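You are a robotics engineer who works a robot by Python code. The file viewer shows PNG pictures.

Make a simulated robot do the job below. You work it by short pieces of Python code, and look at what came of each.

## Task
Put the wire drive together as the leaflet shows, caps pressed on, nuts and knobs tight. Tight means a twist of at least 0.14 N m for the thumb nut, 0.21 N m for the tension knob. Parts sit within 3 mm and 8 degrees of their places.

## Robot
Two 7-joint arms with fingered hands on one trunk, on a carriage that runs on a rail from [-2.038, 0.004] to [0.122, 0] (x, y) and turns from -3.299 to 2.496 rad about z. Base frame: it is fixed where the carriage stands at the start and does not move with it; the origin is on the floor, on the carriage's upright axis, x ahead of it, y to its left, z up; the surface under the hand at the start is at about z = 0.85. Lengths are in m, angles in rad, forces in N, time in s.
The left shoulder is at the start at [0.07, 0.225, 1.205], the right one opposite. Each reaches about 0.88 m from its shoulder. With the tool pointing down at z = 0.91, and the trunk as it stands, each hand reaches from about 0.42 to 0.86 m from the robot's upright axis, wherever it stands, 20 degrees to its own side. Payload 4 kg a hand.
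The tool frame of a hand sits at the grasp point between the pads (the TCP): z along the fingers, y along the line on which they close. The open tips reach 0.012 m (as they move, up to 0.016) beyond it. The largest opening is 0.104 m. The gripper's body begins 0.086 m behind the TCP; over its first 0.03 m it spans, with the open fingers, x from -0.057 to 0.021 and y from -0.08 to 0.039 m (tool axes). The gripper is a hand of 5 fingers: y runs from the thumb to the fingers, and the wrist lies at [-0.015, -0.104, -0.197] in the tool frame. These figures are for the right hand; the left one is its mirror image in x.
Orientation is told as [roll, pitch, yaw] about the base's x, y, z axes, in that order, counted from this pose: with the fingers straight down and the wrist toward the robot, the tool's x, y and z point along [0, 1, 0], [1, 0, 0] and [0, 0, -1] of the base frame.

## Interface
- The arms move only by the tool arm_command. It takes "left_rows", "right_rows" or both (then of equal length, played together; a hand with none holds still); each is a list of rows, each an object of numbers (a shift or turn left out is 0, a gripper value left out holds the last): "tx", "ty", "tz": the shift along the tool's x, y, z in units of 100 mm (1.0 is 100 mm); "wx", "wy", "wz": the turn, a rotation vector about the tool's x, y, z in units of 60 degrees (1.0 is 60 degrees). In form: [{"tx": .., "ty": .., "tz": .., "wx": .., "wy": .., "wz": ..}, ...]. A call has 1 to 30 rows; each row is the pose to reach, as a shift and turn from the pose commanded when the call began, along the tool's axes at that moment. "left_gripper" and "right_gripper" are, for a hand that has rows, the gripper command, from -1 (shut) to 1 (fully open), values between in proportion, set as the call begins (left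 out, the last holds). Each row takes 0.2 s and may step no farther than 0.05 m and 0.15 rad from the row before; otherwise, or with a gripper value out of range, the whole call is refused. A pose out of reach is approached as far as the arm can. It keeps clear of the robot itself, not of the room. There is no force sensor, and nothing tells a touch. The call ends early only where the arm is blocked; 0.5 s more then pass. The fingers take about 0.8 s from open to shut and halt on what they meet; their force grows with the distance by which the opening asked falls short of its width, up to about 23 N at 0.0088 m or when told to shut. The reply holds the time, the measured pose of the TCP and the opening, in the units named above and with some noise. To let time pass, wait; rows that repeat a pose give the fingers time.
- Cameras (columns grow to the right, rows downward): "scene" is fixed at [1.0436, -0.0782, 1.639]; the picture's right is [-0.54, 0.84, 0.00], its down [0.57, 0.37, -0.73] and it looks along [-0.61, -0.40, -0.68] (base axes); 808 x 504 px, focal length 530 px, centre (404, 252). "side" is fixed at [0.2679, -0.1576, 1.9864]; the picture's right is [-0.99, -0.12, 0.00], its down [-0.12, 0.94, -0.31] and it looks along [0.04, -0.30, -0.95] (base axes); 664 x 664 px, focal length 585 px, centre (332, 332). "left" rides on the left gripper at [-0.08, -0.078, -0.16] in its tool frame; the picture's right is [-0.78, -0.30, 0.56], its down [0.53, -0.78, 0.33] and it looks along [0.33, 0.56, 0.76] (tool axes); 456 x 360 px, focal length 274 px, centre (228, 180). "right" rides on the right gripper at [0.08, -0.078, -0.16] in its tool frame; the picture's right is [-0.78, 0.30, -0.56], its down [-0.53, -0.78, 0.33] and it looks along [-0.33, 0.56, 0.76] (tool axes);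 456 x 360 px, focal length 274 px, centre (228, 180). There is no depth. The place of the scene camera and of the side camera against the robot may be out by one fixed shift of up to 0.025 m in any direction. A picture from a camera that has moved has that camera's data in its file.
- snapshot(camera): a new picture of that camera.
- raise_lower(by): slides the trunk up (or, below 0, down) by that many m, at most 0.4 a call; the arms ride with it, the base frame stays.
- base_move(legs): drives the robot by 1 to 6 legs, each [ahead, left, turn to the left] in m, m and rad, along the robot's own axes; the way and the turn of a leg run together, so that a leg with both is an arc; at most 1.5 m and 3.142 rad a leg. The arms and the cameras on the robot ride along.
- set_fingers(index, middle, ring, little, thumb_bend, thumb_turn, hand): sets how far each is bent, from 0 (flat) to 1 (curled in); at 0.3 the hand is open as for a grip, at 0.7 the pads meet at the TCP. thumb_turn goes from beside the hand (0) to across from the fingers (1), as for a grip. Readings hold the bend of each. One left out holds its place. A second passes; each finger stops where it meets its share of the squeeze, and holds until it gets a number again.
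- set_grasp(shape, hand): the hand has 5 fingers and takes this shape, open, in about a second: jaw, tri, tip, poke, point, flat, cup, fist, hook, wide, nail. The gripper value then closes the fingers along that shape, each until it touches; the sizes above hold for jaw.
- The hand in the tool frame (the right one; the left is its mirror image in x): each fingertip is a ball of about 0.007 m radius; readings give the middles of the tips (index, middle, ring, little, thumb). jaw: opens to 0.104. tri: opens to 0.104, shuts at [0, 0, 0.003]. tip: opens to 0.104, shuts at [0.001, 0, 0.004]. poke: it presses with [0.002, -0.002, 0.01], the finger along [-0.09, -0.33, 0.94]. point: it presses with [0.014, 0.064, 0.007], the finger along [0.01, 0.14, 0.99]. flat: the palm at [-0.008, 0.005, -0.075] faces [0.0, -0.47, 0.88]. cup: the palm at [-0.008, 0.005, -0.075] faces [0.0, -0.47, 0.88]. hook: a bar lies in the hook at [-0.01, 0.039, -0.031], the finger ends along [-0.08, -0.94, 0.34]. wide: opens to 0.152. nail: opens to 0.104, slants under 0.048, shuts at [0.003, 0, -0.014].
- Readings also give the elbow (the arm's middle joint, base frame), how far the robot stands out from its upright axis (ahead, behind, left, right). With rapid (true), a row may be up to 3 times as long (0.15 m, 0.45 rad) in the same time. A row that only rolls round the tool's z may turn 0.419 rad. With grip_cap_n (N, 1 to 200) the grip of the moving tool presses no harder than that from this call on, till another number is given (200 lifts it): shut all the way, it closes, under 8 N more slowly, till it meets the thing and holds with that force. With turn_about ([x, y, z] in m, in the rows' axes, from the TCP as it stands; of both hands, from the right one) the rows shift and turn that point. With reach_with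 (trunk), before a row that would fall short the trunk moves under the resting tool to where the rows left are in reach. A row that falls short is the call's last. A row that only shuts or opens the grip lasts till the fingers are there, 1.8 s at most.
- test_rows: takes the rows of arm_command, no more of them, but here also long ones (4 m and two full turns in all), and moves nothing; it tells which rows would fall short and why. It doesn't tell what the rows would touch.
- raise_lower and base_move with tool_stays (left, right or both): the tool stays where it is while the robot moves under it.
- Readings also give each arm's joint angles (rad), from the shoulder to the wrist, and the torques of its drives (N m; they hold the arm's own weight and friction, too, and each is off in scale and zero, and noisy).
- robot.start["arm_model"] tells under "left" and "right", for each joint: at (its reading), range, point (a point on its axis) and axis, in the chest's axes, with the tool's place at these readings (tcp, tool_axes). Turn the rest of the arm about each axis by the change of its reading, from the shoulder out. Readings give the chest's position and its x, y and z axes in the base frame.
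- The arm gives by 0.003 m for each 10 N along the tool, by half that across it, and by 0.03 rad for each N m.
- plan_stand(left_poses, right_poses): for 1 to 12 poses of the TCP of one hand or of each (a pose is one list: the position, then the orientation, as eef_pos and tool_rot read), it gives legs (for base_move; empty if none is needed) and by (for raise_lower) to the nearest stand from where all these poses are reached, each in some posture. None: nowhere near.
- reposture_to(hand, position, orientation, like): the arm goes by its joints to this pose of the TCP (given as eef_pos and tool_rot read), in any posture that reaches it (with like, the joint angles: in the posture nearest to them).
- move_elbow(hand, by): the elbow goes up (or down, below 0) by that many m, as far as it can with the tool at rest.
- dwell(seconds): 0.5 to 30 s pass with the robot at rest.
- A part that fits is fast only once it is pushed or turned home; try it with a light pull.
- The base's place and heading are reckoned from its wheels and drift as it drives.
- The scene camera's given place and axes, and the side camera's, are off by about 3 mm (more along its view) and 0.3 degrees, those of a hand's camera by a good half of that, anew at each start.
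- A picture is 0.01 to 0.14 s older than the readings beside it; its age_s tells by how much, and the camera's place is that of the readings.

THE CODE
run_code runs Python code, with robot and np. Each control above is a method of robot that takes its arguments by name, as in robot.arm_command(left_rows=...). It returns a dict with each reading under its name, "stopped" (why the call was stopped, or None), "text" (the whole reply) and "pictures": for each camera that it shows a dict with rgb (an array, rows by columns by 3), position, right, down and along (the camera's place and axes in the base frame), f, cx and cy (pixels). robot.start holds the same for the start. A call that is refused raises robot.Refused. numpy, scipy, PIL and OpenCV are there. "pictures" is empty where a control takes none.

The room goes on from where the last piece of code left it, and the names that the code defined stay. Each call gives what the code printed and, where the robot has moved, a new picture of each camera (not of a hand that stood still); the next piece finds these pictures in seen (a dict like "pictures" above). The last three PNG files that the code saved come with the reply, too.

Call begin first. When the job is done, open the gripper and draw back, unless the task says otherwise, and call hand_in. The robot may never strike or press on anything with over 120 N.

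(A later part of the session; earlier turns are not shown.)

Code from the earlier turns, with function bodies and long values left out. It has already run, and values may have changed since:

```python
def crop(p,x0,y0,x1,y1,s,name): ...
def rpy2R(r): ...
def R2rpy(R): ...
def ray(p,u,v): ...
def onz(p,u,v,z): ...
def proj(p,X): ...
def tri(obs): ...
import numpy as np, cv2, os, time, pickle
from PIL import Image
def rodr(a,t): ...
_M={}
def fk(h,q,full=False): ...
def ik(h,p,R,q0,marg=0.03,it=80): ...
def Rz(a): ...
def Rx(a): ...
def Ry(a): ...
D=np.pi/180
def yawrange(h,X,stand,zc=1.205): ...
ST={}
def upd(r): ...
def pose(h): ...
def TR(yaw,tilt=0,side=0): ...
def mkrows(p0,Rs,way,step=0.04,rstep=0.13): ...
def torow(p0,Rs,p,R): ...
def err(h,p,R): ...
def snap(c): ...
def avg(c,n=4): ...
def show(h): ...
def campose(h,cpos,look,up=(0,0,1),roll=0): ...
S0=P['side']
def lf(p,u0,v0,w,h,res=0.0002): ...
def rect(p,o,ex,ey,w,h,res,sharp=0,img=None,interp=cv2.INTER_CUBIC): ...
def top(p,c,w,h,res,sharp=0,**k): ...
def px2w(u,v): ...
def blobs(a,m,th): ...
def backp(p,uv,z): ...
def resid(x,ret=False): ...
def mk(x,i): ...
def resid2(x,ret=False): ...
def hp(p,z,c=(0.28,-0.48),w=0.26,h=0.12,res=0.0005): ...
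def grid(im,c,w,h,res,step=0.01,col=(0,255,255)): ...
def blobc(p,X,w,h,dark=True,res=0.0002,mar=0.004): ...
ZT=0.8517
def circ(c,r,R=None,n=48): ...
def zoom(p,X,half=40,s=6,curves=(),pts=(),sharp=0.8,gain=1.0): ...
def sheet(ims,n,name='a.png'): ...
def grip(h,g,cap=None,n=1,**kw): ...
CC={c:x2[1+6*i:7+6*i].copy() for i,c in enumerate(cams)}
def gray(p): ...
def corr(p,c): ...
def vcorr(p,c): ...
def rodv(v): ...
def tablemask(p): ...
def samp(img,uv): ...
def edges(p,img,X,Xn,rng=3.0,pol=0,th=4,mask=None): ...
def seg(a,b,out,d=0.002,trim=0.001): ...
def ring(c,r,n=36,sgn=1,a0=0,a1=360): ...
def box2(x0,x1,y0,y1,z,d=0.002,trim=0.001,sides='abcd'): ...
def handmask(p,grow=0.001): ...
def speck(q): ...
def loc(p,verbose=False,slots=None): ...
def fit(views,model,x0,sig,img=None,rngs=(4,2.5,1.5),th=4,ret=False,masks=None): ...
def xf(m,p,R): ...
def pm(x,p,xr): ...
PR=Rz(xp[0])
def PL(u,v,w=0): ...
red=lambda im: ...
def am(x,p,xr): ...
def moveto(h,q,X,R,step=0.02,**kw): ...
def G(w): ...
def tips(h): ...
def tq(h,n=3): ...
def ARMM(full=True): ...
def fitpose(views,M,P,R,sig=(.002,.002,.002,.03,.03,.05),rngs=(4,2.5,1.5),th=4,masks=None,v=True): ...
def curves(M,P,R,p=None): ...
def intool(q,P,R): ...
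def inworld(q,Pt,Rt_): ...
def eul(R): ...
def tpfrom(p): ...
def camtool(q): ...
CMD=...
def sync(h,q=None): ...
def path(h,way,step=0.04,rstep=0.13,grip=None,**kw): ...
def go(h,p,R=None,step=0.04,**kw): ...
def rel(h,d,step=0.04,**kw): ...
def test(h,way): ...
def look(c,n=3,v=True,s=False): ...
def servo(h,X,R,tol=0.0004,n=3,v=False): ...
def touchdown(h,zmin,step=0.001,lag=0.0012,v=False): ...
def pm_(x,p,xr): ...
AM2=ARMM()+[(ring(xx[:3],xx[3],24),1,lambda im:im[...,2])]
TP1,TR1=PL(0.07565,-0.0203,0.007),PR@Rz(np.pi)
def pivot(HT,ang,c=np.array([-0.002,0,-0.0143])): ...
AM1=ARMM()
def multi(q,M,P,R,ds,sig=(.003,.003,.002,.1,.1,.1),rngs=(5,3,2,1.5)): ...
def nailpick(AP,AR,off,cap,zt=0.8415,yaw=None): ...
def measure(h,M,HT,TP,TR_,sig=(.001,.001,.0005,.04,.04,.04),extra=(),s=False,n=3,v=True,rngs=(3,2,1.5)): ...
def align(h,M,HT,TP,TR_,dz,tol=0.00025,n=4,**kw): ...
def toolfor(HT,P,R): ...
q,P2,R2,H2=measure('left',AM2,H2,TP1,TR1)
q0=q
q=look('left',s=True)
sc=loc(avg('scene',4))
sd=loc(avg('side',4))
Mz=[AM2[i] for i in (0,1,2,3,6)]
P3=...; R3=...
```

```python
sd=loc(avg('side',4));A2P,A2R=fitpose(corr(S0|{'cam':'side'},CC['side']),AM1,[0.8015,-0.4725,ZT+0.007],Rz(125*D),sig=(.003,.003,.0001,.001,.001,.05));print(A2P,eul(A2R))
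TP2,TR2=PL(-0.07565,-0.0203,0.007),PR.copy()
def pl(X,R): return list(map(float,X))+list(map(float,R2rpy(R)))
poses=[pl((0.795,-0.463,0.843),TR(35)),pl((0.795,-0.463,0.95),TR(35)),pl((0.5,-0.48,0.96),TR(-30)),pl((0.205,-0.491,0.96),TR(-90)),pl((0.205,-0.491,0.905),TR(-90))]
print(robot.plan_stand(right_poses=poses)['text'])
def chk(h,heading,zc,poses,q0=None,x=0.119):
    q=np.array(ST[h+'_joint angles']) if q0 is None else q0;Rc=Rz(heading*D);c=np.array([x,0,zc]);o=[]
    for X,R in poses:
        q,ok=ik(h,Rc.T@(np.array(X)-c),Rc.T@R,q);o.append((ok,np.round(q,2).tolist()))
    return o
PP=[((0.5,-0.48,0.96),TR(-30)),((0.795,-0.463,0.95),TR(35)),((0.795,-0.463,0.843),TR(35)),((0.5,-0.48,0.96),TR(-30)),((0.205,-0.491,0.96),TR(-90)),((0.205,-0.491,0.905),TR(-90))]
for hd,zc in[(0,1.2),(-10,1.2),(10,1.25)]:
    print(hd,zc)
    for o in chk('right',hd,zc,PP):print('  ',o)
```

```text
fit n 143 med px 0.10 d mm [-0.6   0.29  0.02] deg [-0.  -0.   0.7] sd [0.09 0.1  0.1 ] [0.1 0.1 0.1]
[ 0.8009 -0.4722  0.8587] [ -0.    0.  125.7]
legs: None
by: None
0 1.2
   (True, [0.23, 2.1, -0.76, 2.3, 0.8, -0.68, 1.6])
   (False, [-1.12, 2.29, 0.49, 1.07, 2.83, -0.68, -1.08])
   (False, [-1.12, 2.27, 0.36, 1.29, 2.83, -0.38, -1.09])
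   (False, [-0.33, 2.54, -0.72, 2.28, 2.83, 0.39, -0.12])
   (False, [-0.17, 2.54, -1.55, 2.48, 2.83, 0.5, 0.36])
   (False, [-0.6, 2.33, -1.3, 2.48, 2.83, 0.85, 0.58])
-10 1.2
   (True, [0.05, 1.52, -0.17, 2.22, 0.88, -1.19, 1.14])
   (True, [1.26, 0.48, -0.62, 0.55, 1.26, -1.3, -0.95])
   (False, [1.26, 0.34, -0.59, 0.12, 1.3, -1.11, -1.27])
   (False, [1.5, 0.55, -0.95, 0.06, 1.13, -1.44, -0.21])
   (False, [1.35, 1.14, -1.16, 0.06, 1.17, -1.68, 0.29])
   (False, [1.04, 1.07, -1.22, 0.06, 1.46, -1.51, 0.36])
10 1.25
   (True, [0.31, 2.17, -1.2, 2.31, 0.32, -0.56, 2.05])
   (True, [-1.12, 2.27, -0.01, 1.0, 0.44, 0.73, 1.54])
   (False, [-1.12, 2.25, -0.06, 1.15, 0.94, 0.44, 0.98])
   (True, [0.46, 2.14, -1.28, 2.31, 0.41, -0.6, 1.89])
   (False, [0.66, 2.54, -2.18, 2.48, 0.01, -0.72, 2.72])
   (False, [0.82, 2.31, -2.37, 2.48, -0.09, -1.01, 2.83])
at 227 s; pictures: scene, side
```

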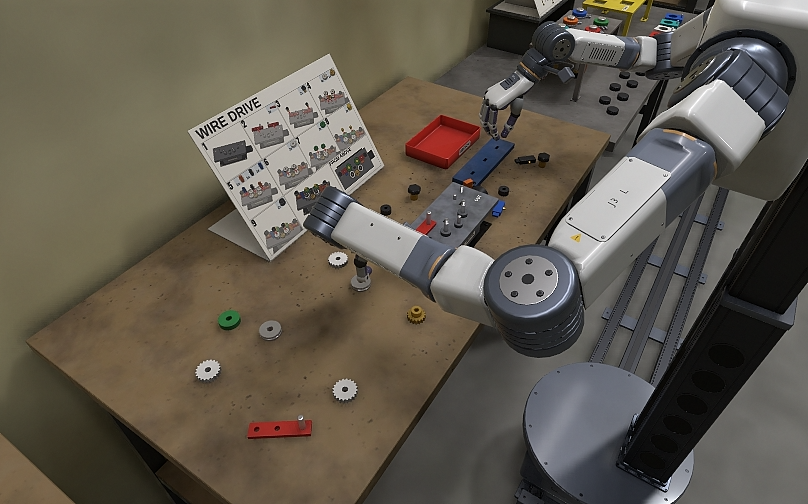

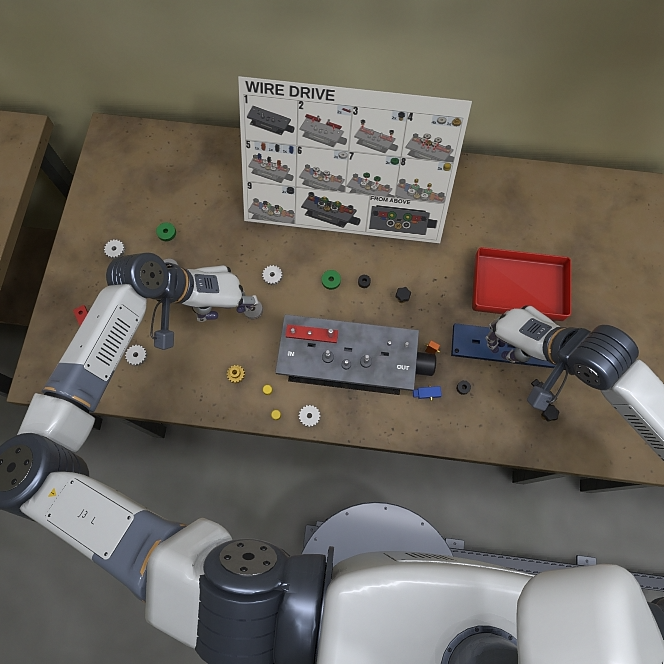

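```python
def margin(h,q): r=_M[h]['rng'];return float(np.min(np.minimum(q-r[:,0],r[:,1]-q)))
def chk(h,heading,zc,poses,q0=None,x=0.119,marg=0.1):
    q=np.array(ST[h+'_joint angles']) if q0 is None else q0;Rc=Rz(heading*D);c=np.array([x,0,zc]);o=[];prev=None
    for X,R in poses:
        rows=[(np.array(X),R)] if prev is None else mkrows(np.array(prev[0]),prev[1],[(X,R)],0.08,0.3)
        for XX,RR in rows:q,ok=ik(h,Rc.T@(np.array(XX)-c),Rc.T@RR,q,marg,40)
        o.append((ok,np.round(q,2).tolist()));prev=(X,R)
    return o
PP=[((0.5,-0.5,0.95),TR(-160)),((0.794,-0.462,0.92),TR(-144)),((0.794,-0.462,0.843),TR(-144))]
for hd,zc in[(-90,1.2),(-90,1.1),(-105,1.15),(-120,1.15)]:
    print(hd,zc,chk('left',hd,zc,PP)[1:])
print(robot.plan_stand(left_poses=[pl(*p) for p in PP[1:]])['text'])
print(test('left',PP[1:]))
```

```text
-90 1.2 [(True, [0.95, 1.18, -0.62, 0.53, 1.79, -1.63, -1.68]), (False, [1.05, 1.01, -0.68, 0.13, 1.72, -1.58, -1.95])]
-90 1.1 [(True, [1.15, 1.22, -0.56, 0.6, 1.64, -1.81, -1.55]), (True, [0.96, 1.19, -0.54, 0.56, 1.72, -1.68, -1.64])]
-105 1.15 [(True, [0.54, 1.7, -1.07, 0.65, 2.71, -1.5, -1.85]), (False, [-0.19, 1.55, -0.45, 0.53, 2.76, -1.45, -1.95])]
-120 1.15 [(True, [1.36, 1.88, -1.99, 0.4, 2.76, -1.67, -1.99]), (False, [2.19, 1.83, -2.47, 0.13, 2.41, -1.7, -2.08])]
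legs: None
by: None
left hand would fall short: row 1, 2 (row 1: the arm is stretched; short by 0.016 m and 0.017 rad; the last pose is in reach with the trunk moved by -0.15 m; with reach_with the robot looks for a place from which the rows are in reach)
left fingertips at the last pose, as now bent (base frame): [[0.773, -0.474, 0.858], [0.802, -0.466, 0.891], [0.814, -0.477, 0.899], [0.821, -0.485, 0.906], [0.813, -0.445, 0.859]]
at 227 s; pictures: scene, side
```

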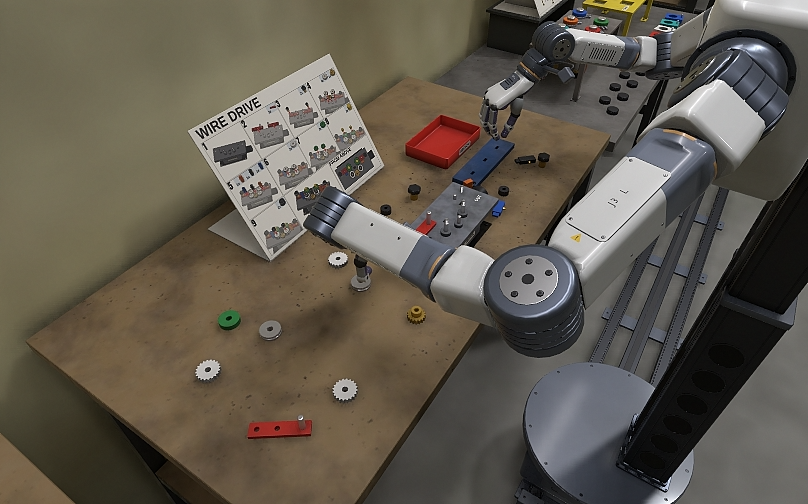

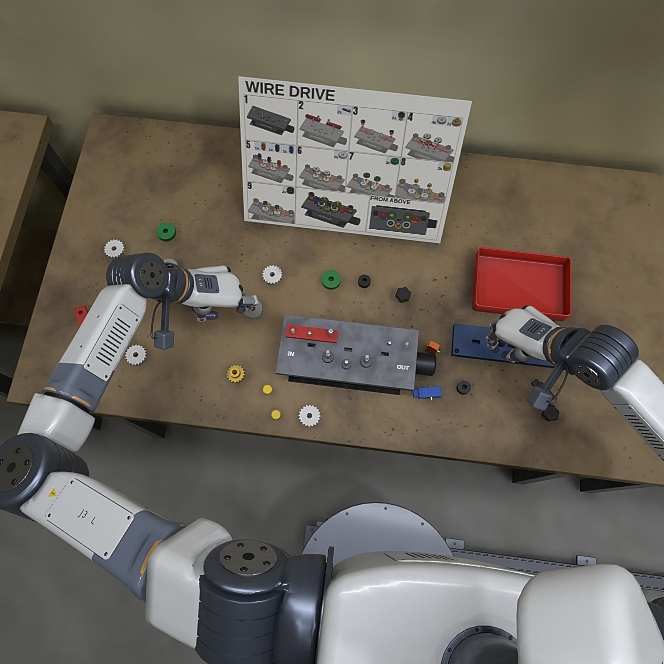

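```python
lib=r'''
def trunk(by,**k):
    z0=ST['chest position'][2];r=upd(robot.raise_lower(by=by,**k));dz=ST['chest position'][2]-z0
    for h in CMD:
        if k.get('tool_stays') not in(h,'both'):CMD[h]=(CMD[h][0]+[0,0,dz],CMD[h][1])
    print('trunk',ST['chest position'],r['stopped'],'elbows',ST['left_elbow'],ST['right_elbow'])
'''
open('lib10.py','w').write(lib);exec(lib)
go('right',(-0.05,-0.46,1.08),TR(-60));go('right',(-0.28,-0.45,1.25),TR(-90));show('right')
go('left',(0.62,-0.48,1.17),TR(-144))
trunk(-0.19)
go('left',(0.785,-0.462,0.93),TR(-144),0.03);show('left')
q=look('left',s=True)
A2P,A2R=fitpose(q,AM2,A2P,A2R,sig=(.003,.003,.0001,.001,.001,.05));print(A2P,eul(A2R))
sheet([zoom(q,A2P,(100,70),4,curves(AM2,A2P,A2R))],1)
```

```text
right [-0.2793 -0.4525  1.2512] [  0.3   0.2 -90. ] w 0.006 q [0.562, 1.454, -0.07, 2.115, 1.4, -1.499, 0.548] elbow [-0.4447, -0.1061, 1.2992]
trunk [0.118, -0.0004, 1.1365] None elbows [0.6814, -0.1182, 1.1099] [-0.4415, -0.1083, 1.1068]
left [ 0.7827 -0.4612  0.9285] [  -0.1    0.  -144. ] w 0.0349 q [0.977, 1.258, -0.539, 0.7, 1.758, -1.724, -1.522] elbow [0.6629, -0.1743, 1.0845]
look left (26, 0) TCP [ 783.6 -461.9  926.9] -cmd mm [-1.4  0.1 -3.1] mrad [-0.2  2.2 -1.8] w 0.0349
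 fit n 110 med px 0.21 d mm [-0.09  0.28  0.14] deg [ 0.   0.  -0.2] sd [0.05 0.06 0.1 ] [0.1 0.1 0.1]
[ 0.8008 -0.4719  0.8589] [  0.    0.  125.6]
at 237 s; pictures: scene, right, left, side, a.png
```

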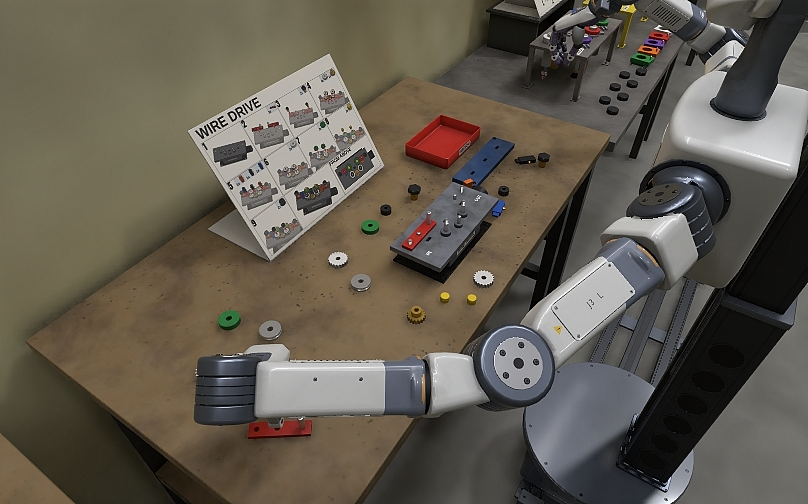

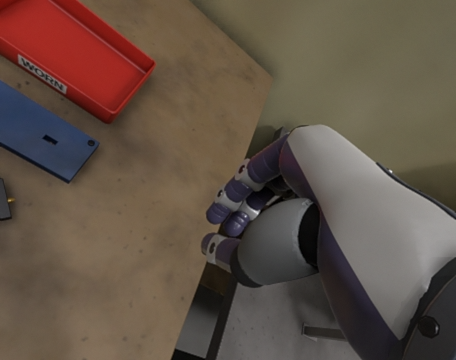

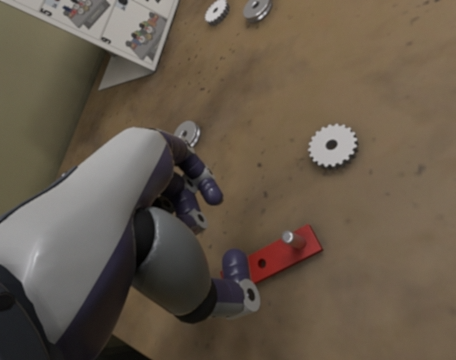

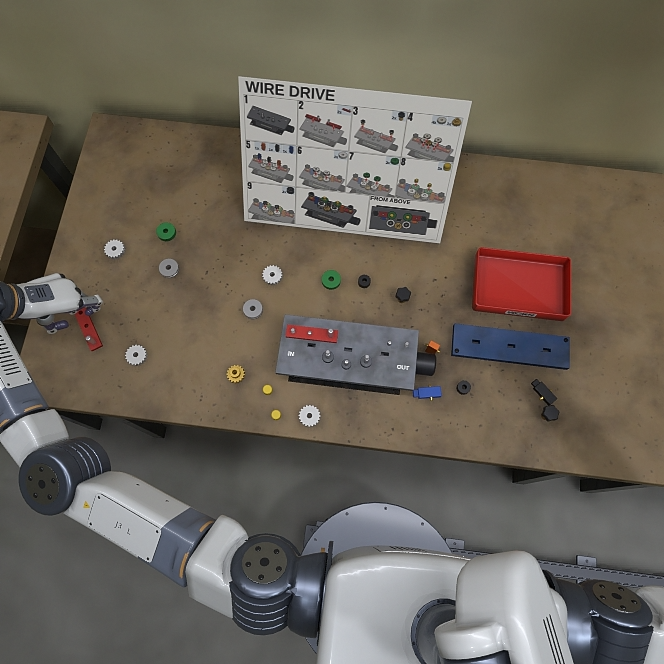

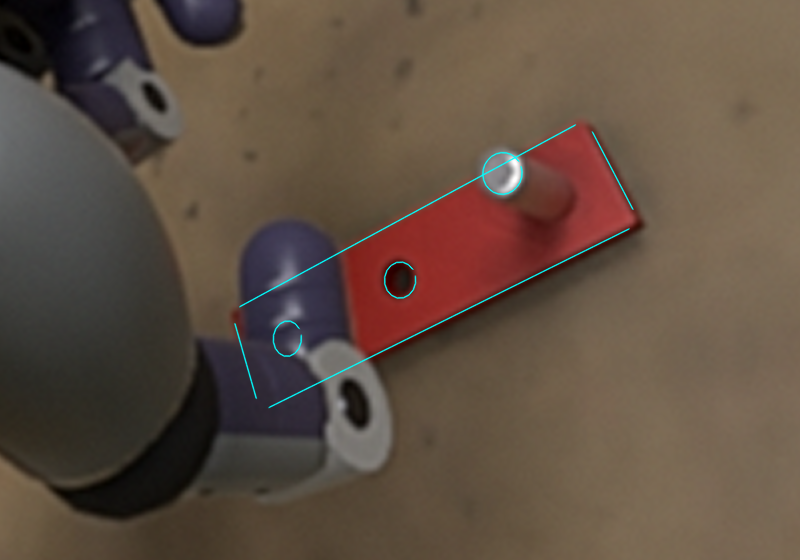

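```python
sdF=loc(avg('side',8));scF=loc(avg('scene',8))
print(test('left',[((0.794,-0.462,0.841),TR(-144.4))]))
qg,HT=nailpick(A2P,A2R,0.012,14)
rel('left',[0,0,0.016],0.004)
q,P2,R2,HT=measure('left',AM2,HT,A2P,A2R,sig=(.001,.001,.001,.05,.05,.05),s=True)
sheet([zoom(q,P2,(100,70),4,curves(AM2,P2,R2))],1)
```

```text
every row is in reach
left fingertips at the last pose, as now bent (base frame): [[0.774, -0.473, 0.855], [0.803, -0.466, 0.889], [0.814, -0.477, 0.897], [0.821, -0.485, 0.904], [0.813, -0.444, 0.857]]
servo left left over mm [-0.32 -0.41 -0.49] (22, 0)
[[-3.8, 16.1, -14.0], [9.2, -3.9, -50.2], [25.2, -7.3, -57.7], [35.8, -7.9, -63.9], [-2.3, -19.7, -15.4]]
look left (20, 0) TCP [ 794.4 -464.   842.5] -cmd mm [-0.6 -0.2  1. ] mrad [-0.7 -2.7 -2.3] w 0.0211
 fit n 58 med px 0.17 d mm [-1.05  0.39 -0.34] deg [ 0.3  0.6 -0.6] sd [0.17 0.19 0.42] [0.2 0.2 0.2]
in tool [ 0.0092 -0.     -0.0159] [  0.4  -0.6 124.9]
part-target mm [-2.08  0.48 14.88] deg [ 0.9 -0.2  1. ] | slip [-0.5  0.   0.3] | tcp-cmd [0. 0. 0.] n 57 med 0.13 (22, 0)
at 243 s; pictures: scene, left, side, a.png
```

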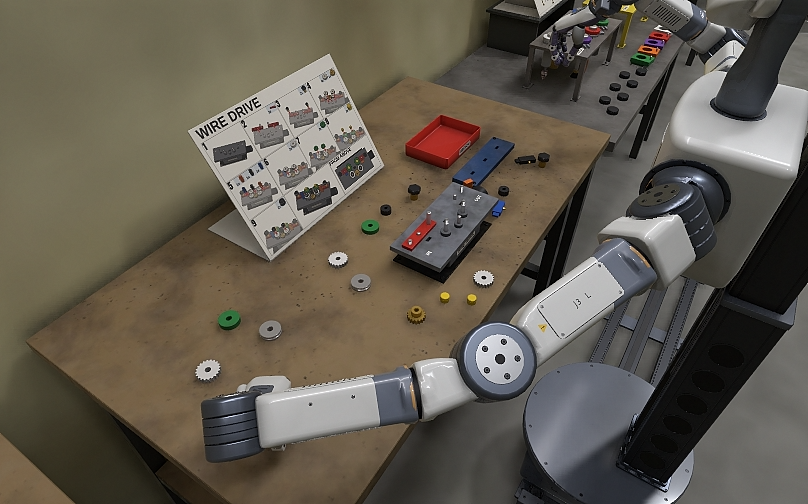

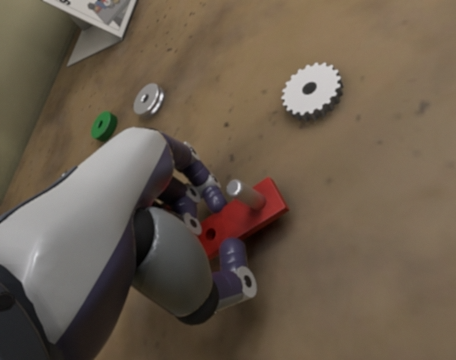

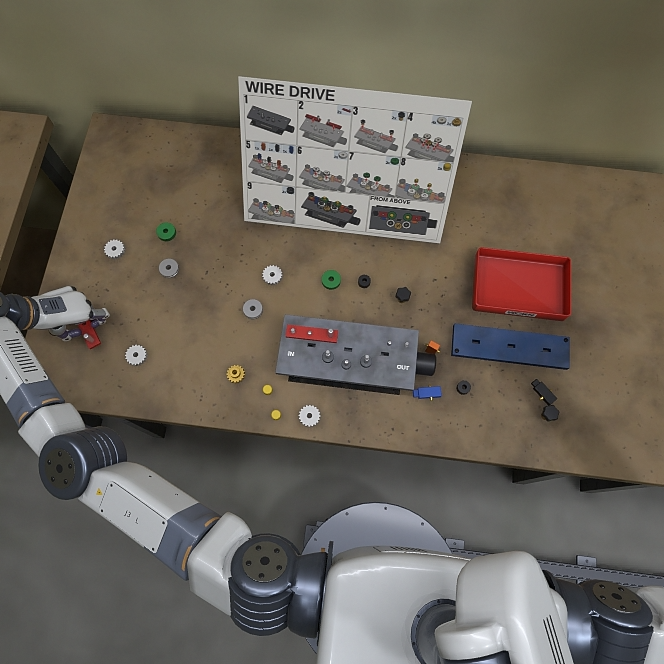

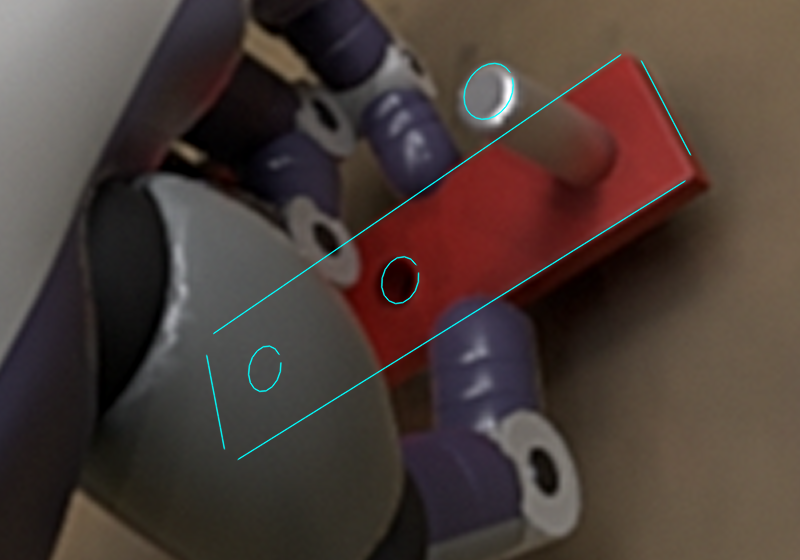

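```python
c=(0.2,-0.53,ZT)
Image.fromarray(grid(top(sdF,c,0.8,0.5,0.0006),c,0.8,0.5,0.0006,0.025)).save('a.png')
for X,a in[((0.10,-0.665),95),((0.0,-0.355),130),((0.22,-0.345),140)]:
    print(X,a,chk('left',-90,1.27,[((0.62,-0.5,1.03),TR(-144)),((X[0],X[1],1.0),TR(a-270)),((X[0],X[1],0.843),TR(a-270))])[1:])
    print('   ',chk('right',-90,1.27,[((-0.1,-0.45,1.03),TR(-60)),((X[0],X[1],1.0),TR(a-90)),((X[0],X[1],0.843),TR(a-90)),((0.205,-0.491,0.96),TR(-90)),((0.205,-0.491,0.905),TR(-90))])[1:])
```

```text
(0.1, -0.665) 95 [(True, [1.2, 0.08, -0.89, 0.82, 1.38, -1.35, -0.95]), (True, [1.1, -0.09, -0.88, 0.32, 1.4, -1.12, -1.36])]
    [(True, [1.23, 0.11, -0.89, 0.72, 1.47, -1.46, -1.2]), (False, [1.17, -0.11, -0.88, 0.13, 1.48, -1.24, -1.66]), (True, [0.77, 0.02, -1.12, 1.78, 0.13, -1.81, 1.14]), (True, [0.71, 0.05, -1.17, 1.71, 0.08, -1.68, 1.18])]
(0.0, -0.355) 130 [(True, [0.78, 0.12, -1.19, 2.15, 0.49, -1.66, 0.66]), (True, [0.57, 0.23, -1.36, 1.92, 0.26, -1.24, 0.62])]
    [(True, [0.79, 0.74, -0.85, 2.07, 1.73, -1.66, -1.09]), (True, [0.56, 0.7, -0.98, 1.84, 1.48, -1.47, -1.39]), (True, [0.6, -0.08, -0.94, 1.78, -0.09, -1.81, 0.92]), (True, [0.53, -0.04, -0.98, 1.71, -0.12, -1.68, 0.97])]
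(0.22, -0.345) 140 [(False, [0.81, 0.87, -1.07, 2.41, 0.85, -1.33, 0.65]), (True, [0.53, 0.92, -1.35, 2.28, 0.26, -0.99, 0.78])]
    [(True, [0.98, 0.11, -1.14, 1.73, 1.56, -1.61, -0.96]), (True, [0.78, 0.13, -1.28, 1.51, 1.39, -1.42, -1.25]), (True, [0.65, -0.04, -1.0, 1.78, -0.02, -1.82, 0.99]), (True, [0.58, -0.01, -1.04, 1.71, -0.06, -1.68, 1.03])]
at 243 s; pictures: a.png
```

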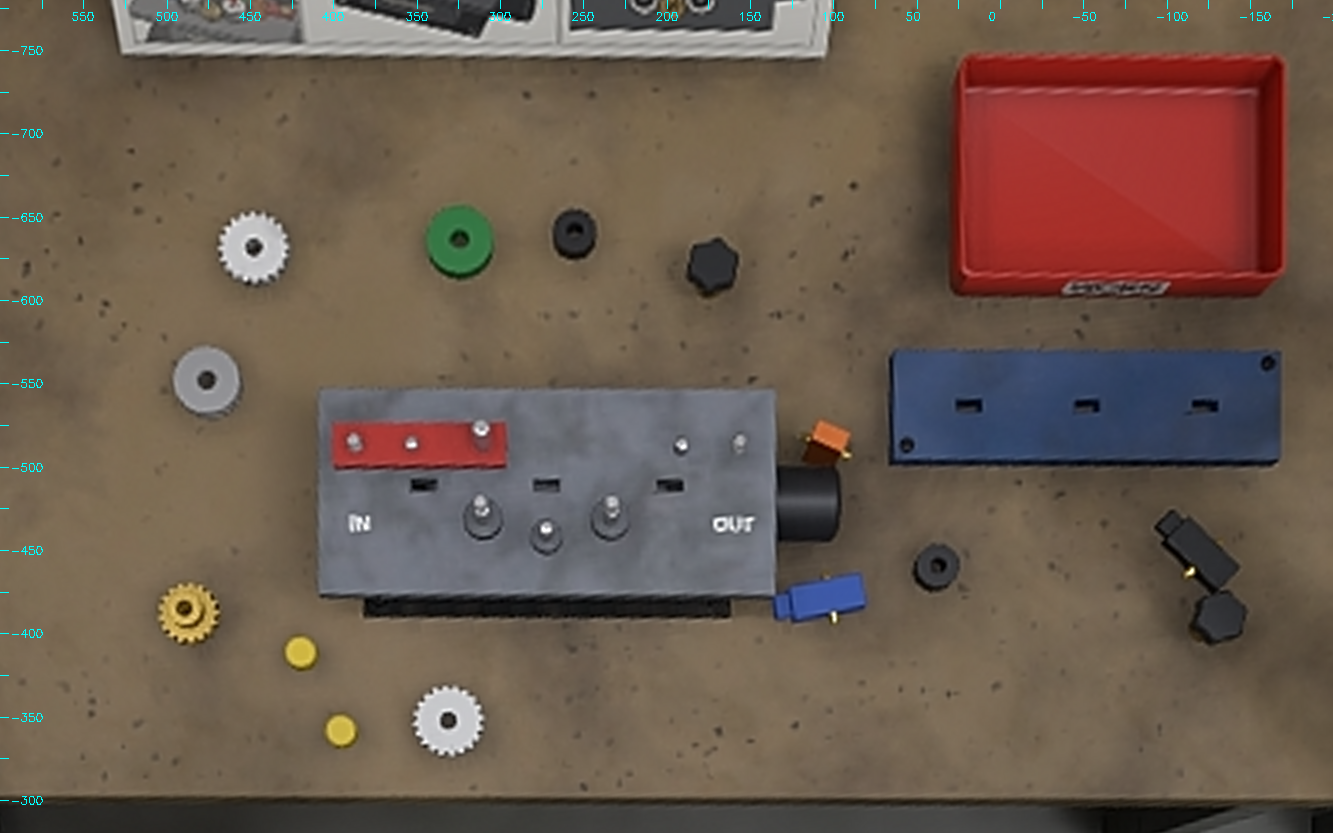

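```python
p_,R_=CMD['left']
path('left',[(p_+[0,0,0.01],R_,0.005),([0.75,-0.47,0.90],R_,0.01),([0.66,-0.48,0.90],R_,0.012)])
trunk(0.12)
q,P2,R2,HT=measure('left',AM2,HT,A2P,A2R,sig=(.001,.001,.001,.05,.05,.05),s=True)
HP,HR=np.array([-0.012,-0.372,ZT+0.007]),Rz(130*D)
Xt,Rt=toolfor(HT,HP,HR)
way=[([0.45,-0.46,1.0],Rt,0.014),([0.15,-0.42,1.0],Rt,0.014),(Xt+[0,0,0.13],Rt,0.014),(Xt+[0,0,0.02],Rt,0.012)]
t=test('left',way);print(t)
if t.startswith('every') and abs(eul(R2)[:2]).max()<4:
    path('left',way)
    q,P2,R2,HT=measure('left',AM2,HT,HP,HR,sig=(.001,.001,.001,.05,.05,.05),s=True);show('left')
    sheet([zoom(q,P2,(100,70),4,curves(AM2,P2,R2))],1)
```

```text
trunk [0.118, 0.0, 1.2529] None elbows [0.6731, -0.1174, 1.2126] [-0.4457, -0.1119, 1.2278]
part-target mm [-135.97  -13.42  176.24] deg [ 0.8  0.9 -1.1] | slip [-1.7 -0.2  0.3] | tcp-cmd [0. 0. 0.] n 9 med 0.03 (30, 16)
every row is in reach
left fingertips at the last pose, as now bent (base frame): [[-0.031, -0.377, 0.877], [-0.01, -0.373, 0.923], [0.002, -0.384, 0.93], [0.011, -0.392, 0.935], [-0.004, -0.355, 0.878]]
part-target mm [ 3.38 -0.32 18.85] deg [-1.2 -1.9  0.1] | slip [ 0.7 -1.9  0.9] | tcp-cmd [0. 0. 0.] n 13 med 0.07 (6, 0)
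left [-0.0158 -0.3672  0.8633] [   1.     0.2 -139. ] w 0.0179 q [0.677, 0.176, -1.37, 1.925, 0.316, -1.335, 0.674] elbow [0.3808, -0.2837, 0.9959]
at 262 s; pictures: scene, right, left, side, a.png
```

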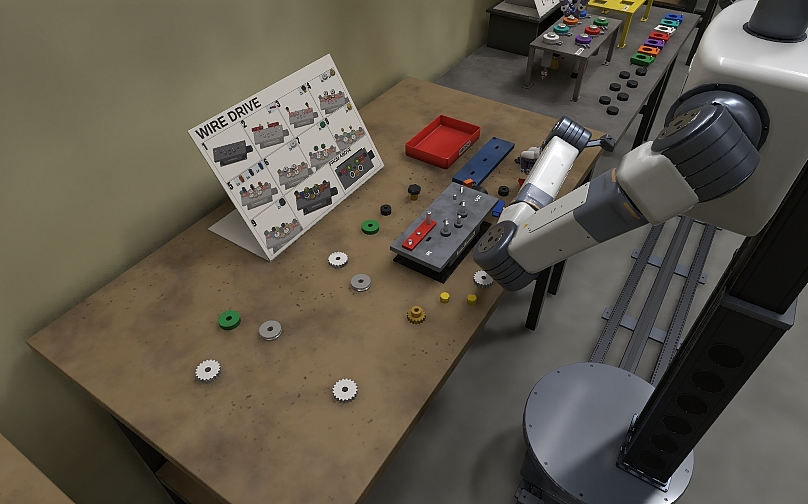

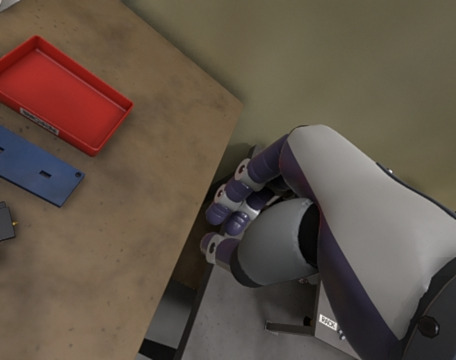

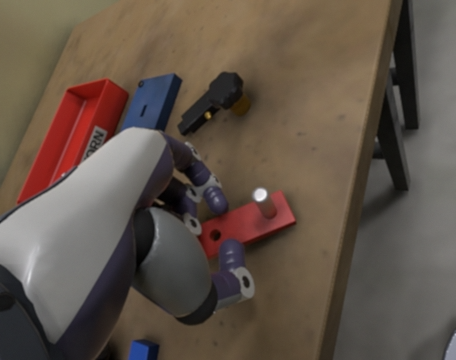

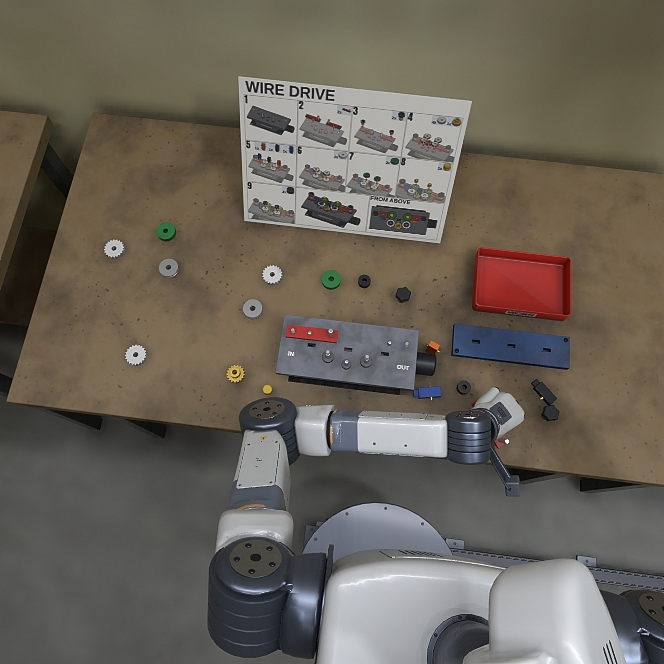

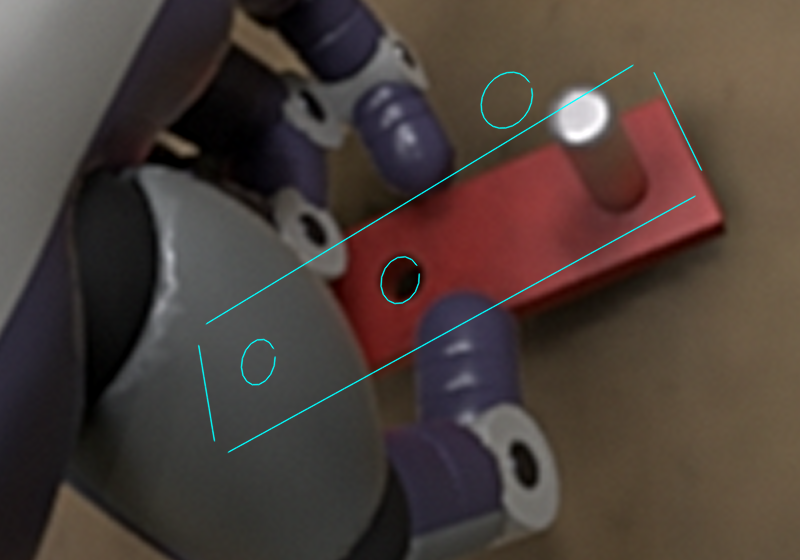

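```python
go('left',[*CMD['left'][0][:2],0.852],None,0.003)
q=touchdown('left',0.843,0.002,0.002)
grip('left',G(0.036),n=2);rel('left',[0,0,0.05],0.01)
q=look('left',s=True)
A2P,A2R=multi(q,AM2,HP,HR,[(dx,dy,0,0,0,0) for dx in(-0.004,0,0.004) for dy in(-0.003,0.003)],sig=(.004,.004,.0001,.001,.001,.1))
sheet([zoom(q,A2P,(100,70),4,curves(AM2,A2P,A2R))],1)
path('left',[(CMD['left'][0]+[0,0,0.1],CMD['left'][1]),([0.25,-0.42,1.03],TR(-130)),([0.6,-0.5,1.03],TR(-100))]);show('left')
```

```text
touch at 0.8508 cmd 0.848
look left (8, 0) TCP [ -15.1 -368.2  898.6] -cmd mm [-0.1 -0.2  0.6] mrad [-0.1  0.2  0.1] w 0.0387
multi n 113 med 0.24 [-0.0167 -0.3811  0.8589] [  0.   -0.  124.7]
off by [ 0.0018 -0.0043 -0.0047] [ 0.0071  0.0059 -0.0084]
left [ 0.5982 -0.4957  1.0347] [  0.4  -0.3 -99.5] w 0.0387 q [0.393, 1.656, -0.532, 1.838, 1.548, -0.77, 0.093] elbow [0.6816, -0.0794, 1.2791]
at 272 s; pictures: scene, left, side, a.png
```

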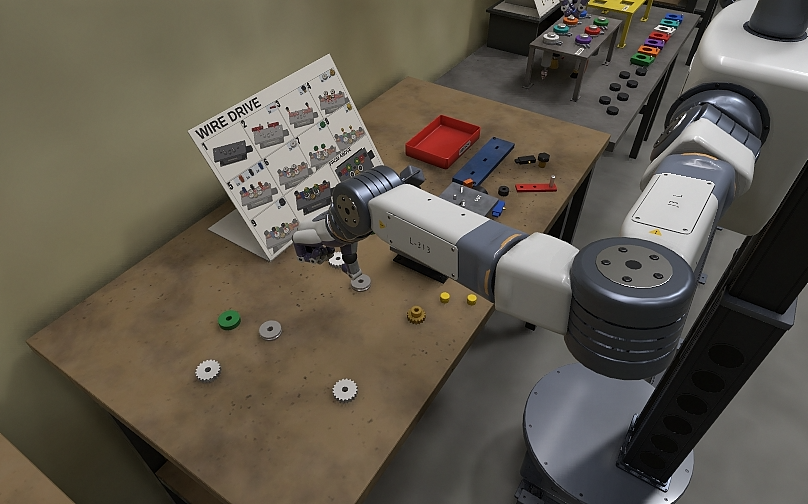

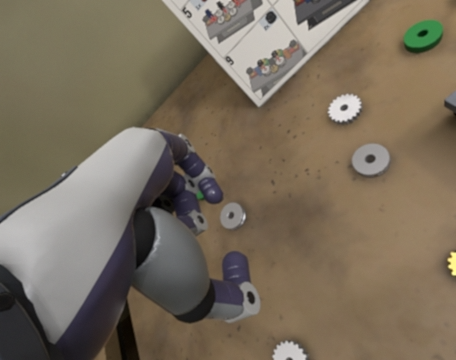

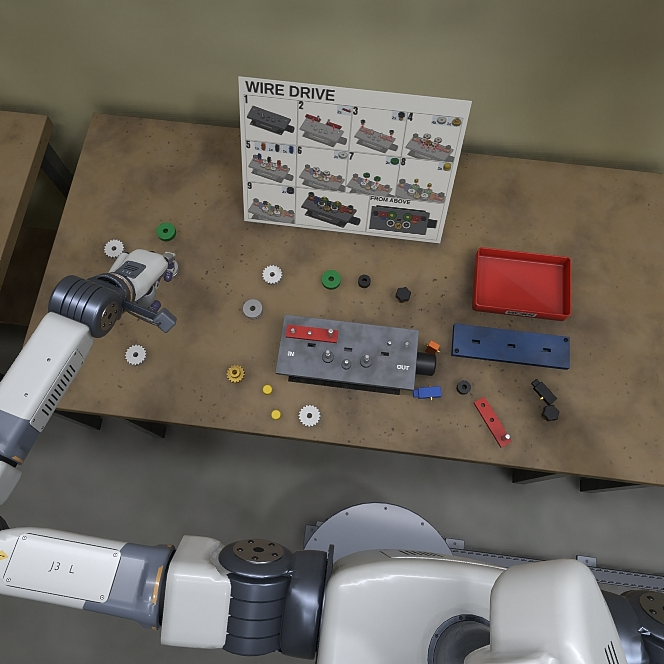

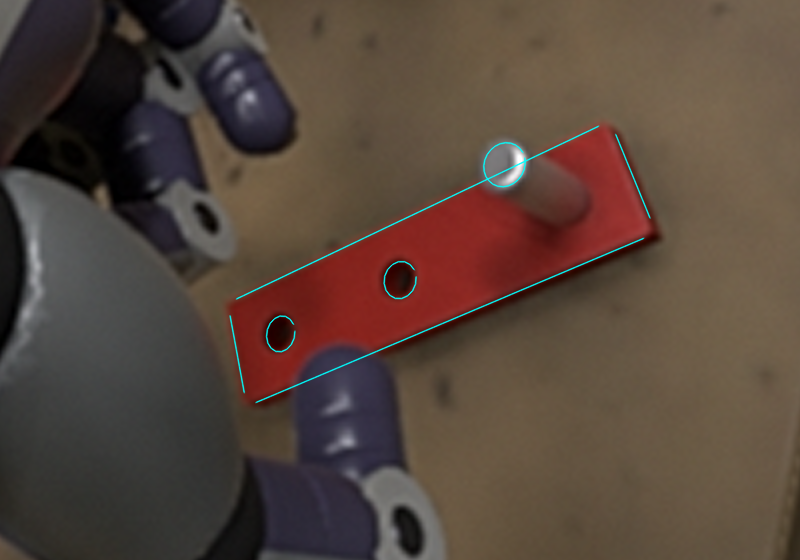

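```python
sync('left');sync('right')
upd(robot.set_grasp(shape='nail',hand='right'))
Rg=TR(eul(A2R)[2]-90);Xg=A2P+A2R@[0.0145,0,0]-Rg@[0.002,0,0];Xg[2]=ZT
way=[([-0.12,-0.44,1.05],TR(-40)),(Xg+[0,0,0.12],Rg),(Xg+[0,0,0.05],Rg,0.02)]
t=test('right',way+[(Xg-[0,0,0.01],Rg)]);print(t)
if t.startswith('every'):
    path('right',way,grip=G(0.034));show('right');print(tips('right'))
    q=look('right',s=True);A2P,A2R=fitpose(q,AM2,A2P,A2R,sig=(.003,.003,.0001,.001,.001,.05))
    Rg=TR(eul(A2R)[2]-90);Xg=A2P+A2R@[0.0145,0,0]-Rg@[0.002,0,0];Xg[2]=ZT
    go('right',Xg+[0,0,0.002],Rg,0.012);servo('right',Xg-[0,0,0.002],Rg,n=1)
    q=touchdown('right',0.838,0.001,0.0015,v=True);print(tips('right'))
    sheet([zoom(q,A2P,(100,70),4,curves(AM2,A2P,A2R))],1)
```

```text
every row is in reach
right fingertips at the last pose, as now bent (base frame): [[0.024, -0.339, 0.838], [-0.023, -0.382, 0.885], [-0.016, -0.397, 0.892], [-0.011, -0.407, 0.897], [-0.073, -0.405, 0.838]]
right [-0.0249 -0.3715  0.8995] [ 0.1  0.3 34.4] w 0.0344 q [0.562, 0.733, -0.777, 1.944, 1.539, -1.606, -1.251] elbow [-0.3217, -0.2208, 1.043]
[[2.4, 24.4, -13.3], [-9.3, -4.4, -47.1], [-24.4, -6.6, -55.1], [-37.4, -8.3, -62.1], [2.2, -25.1, -14.8]]
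look right (10, 32) TCP [ -23.3 -372.1  900.3] -cmd mm [ 0.5 -1.2 -1.4] mrad [-1.1  5.8 -5.7] w 0.0344
 fit n 104 med px 0.17 d mm [-0.02 -0.04  0.1 ] deg [-0.  -0.   0.3] sd [0.07 0.05 0.1 ] [0.1 0.1 0.1]
servo right left over mm [ 0.25 -0.27  0.16] (9, 0)
look right (9, 0) TCP [ -23.5 -370.3  848.4] -cmd mm [ 0.6  0.4 -0.2] mrad [0.6 0.9 0.9] w 0.0344
look right (9, 0) TCP [ -23.4 -370.2  847.4] -cmd mm [ 0.7  0.5 -0.2] mrad [0.1 0.8 0.8] w 0.0344
look right (9, 0) TCP [ -23.3 -370.2  846.3] -cmd mm [ 0.8  0.5 -0.3] mrad [0.5 0.6 1. ] w 0.0344
look right (7, 0) TCP [ -23.2 -370.2  845.1] -cmd mm [ 0.9  0.5 -0.4] mrad [0.1 0.3 0.7] w 0.0344
look right (10, 0) TCP [ -23.8 -370.6  844.2] -cmd mm [ 0.3  0.  -0.3] mrad [-0.2  0.3  1.1] w 0.0344
look right (10, 0) TCP [ -23.8 -370.6  843.8] -cmd mm [0.3 0.  0.3] mrad [0.  0.1 0.8] w 0.0344
look right (10, 0) TCP [ -23.5 -370.2  843.6] -cmd mm [0.6 0.4 1. ] mrad [ 0.2 -0.8  1. ] w 0.0337
look right (10, 0) TCP [ -23.5 -370.2  843.5] -cmd mm [0.7 0.5 2. ] mrad [ 0.8 -1.1  1.2] w 0.0337
touch at 0.8435 cmd 0.8415
[[2.4, 24.4, -13.3], [-9.3, -4.4, -47.1], [-24.4, -6.6, -55.1], [-37.4, -8.3, -62.1], [2.2, -25.1, -14.8]]
at 285 s; pictures: scene, right, side, a.png
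```

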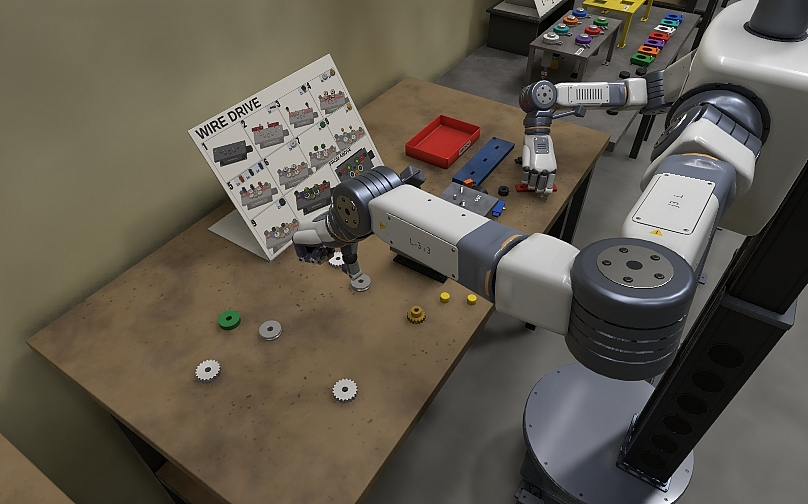

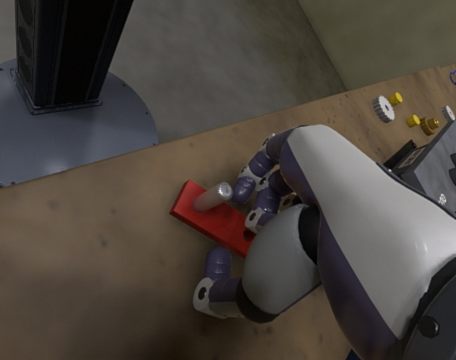

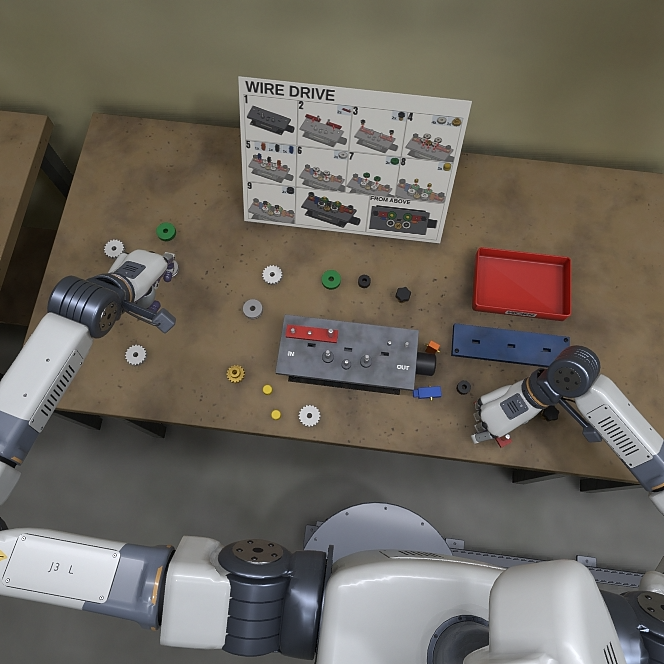

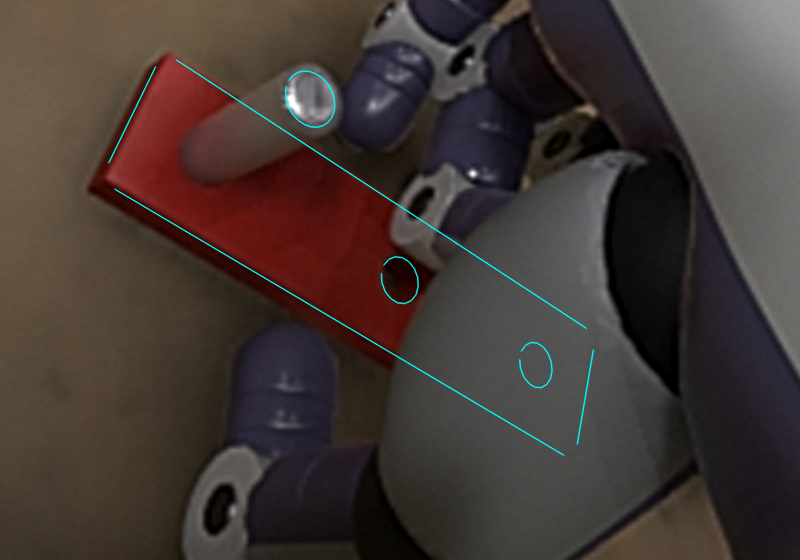

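```python
rel('right',[0,0,0.0005],0.001)
grip('right',-1,cap=14,n=3);print(tips('right'))
qg=look('right');P1,R1=fitpose(qg,AM2,A2P,A2R,sig=(.002,.002,.0004,.02,.02,.05));HT=intool(qg,P1,R1);print(HT[0])
rel('right',[0,0,0.016],0.004)
q,P2,R2,HT=measure('right',AM2,HT,A2P,A2R,sig=(.001,.001,.0006,.05,.05,.05),s=True)
a=zoom(q,P2,(100,70),3.5,curves(AM2,P2,R2))
if fit.info['n']>40 and abs(eul(R2)[:2]).max()<4:
    Xt,Rt=toolfor(HT,TP2,TR2);p_,R_=CMD['right']
    path('right',[([p_[0],p_[1],p_[2]+0.01],R_,0.005),([p_[0],p_[1],0.965],R_,0.01),([Xt[0],Xt[1],0.965],Rt,0.009),(Xt+[0,0,0.026],Rt,0.007)],rstep=0.07)
    q,P2,R2,HT=measure('right',AM2,HT,TP2,TR2,sig=(.001,.001,.0006,.05,.05,.05),s=True);show('right')
sheet([a,zoom(q,P2,(100,70),3.5,curves(AM2,P2,R2))],2)
```

```text
[[2.7, 16.0, -14.8], [-9.5, -4.3, -49.9], [-25.3, -7.0, -57.9], [-35.3, -7.6, -64.1], [2.5, -18.6, -15.8]]
look right (7, 0) TCP [ -22.8 -370.4  843. ] -cmd mm [1.3 0.3 1. ] mrad [-0.3 -1.1  0.3] w 0.0204
 fit n 50 med px 0.10 d mm [ 0.21  0.68 -0.18] deg [ 0.5  0.2 -0.1] sd [0.18 0.11 0.3 ] [0.2 0.2 0.2]
[-0.012  -0.0006 -0.0157]
part-target mm [-1.05  0.2  14.11] deg [ 0.2  0.5 -3.1] | slip [ 0.2 -0.7  0.8] | tcp-cmd [0. 0. 0.] n 54 med 0.12 (10, 3)
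part-target mm [-2.34  0.25 25.69] deg [0.8 0.5 2.7] | slip [-1.   0.9  0.8] | tcp-cmd [0. 0. 0.] n 53 med 0.16 (14, 74)
right [ 0.2045 -0.4913  0.9312] [ -0.5  -0.6 -86.9] w 0.0177 q [0.703, 0.009, -1.084, 1.77, 0.059, -1.758, 1.044] elbow [-0.0958, -0.2932, 1.001]
at 298 s; pictures: scene, right, side, a.png
```

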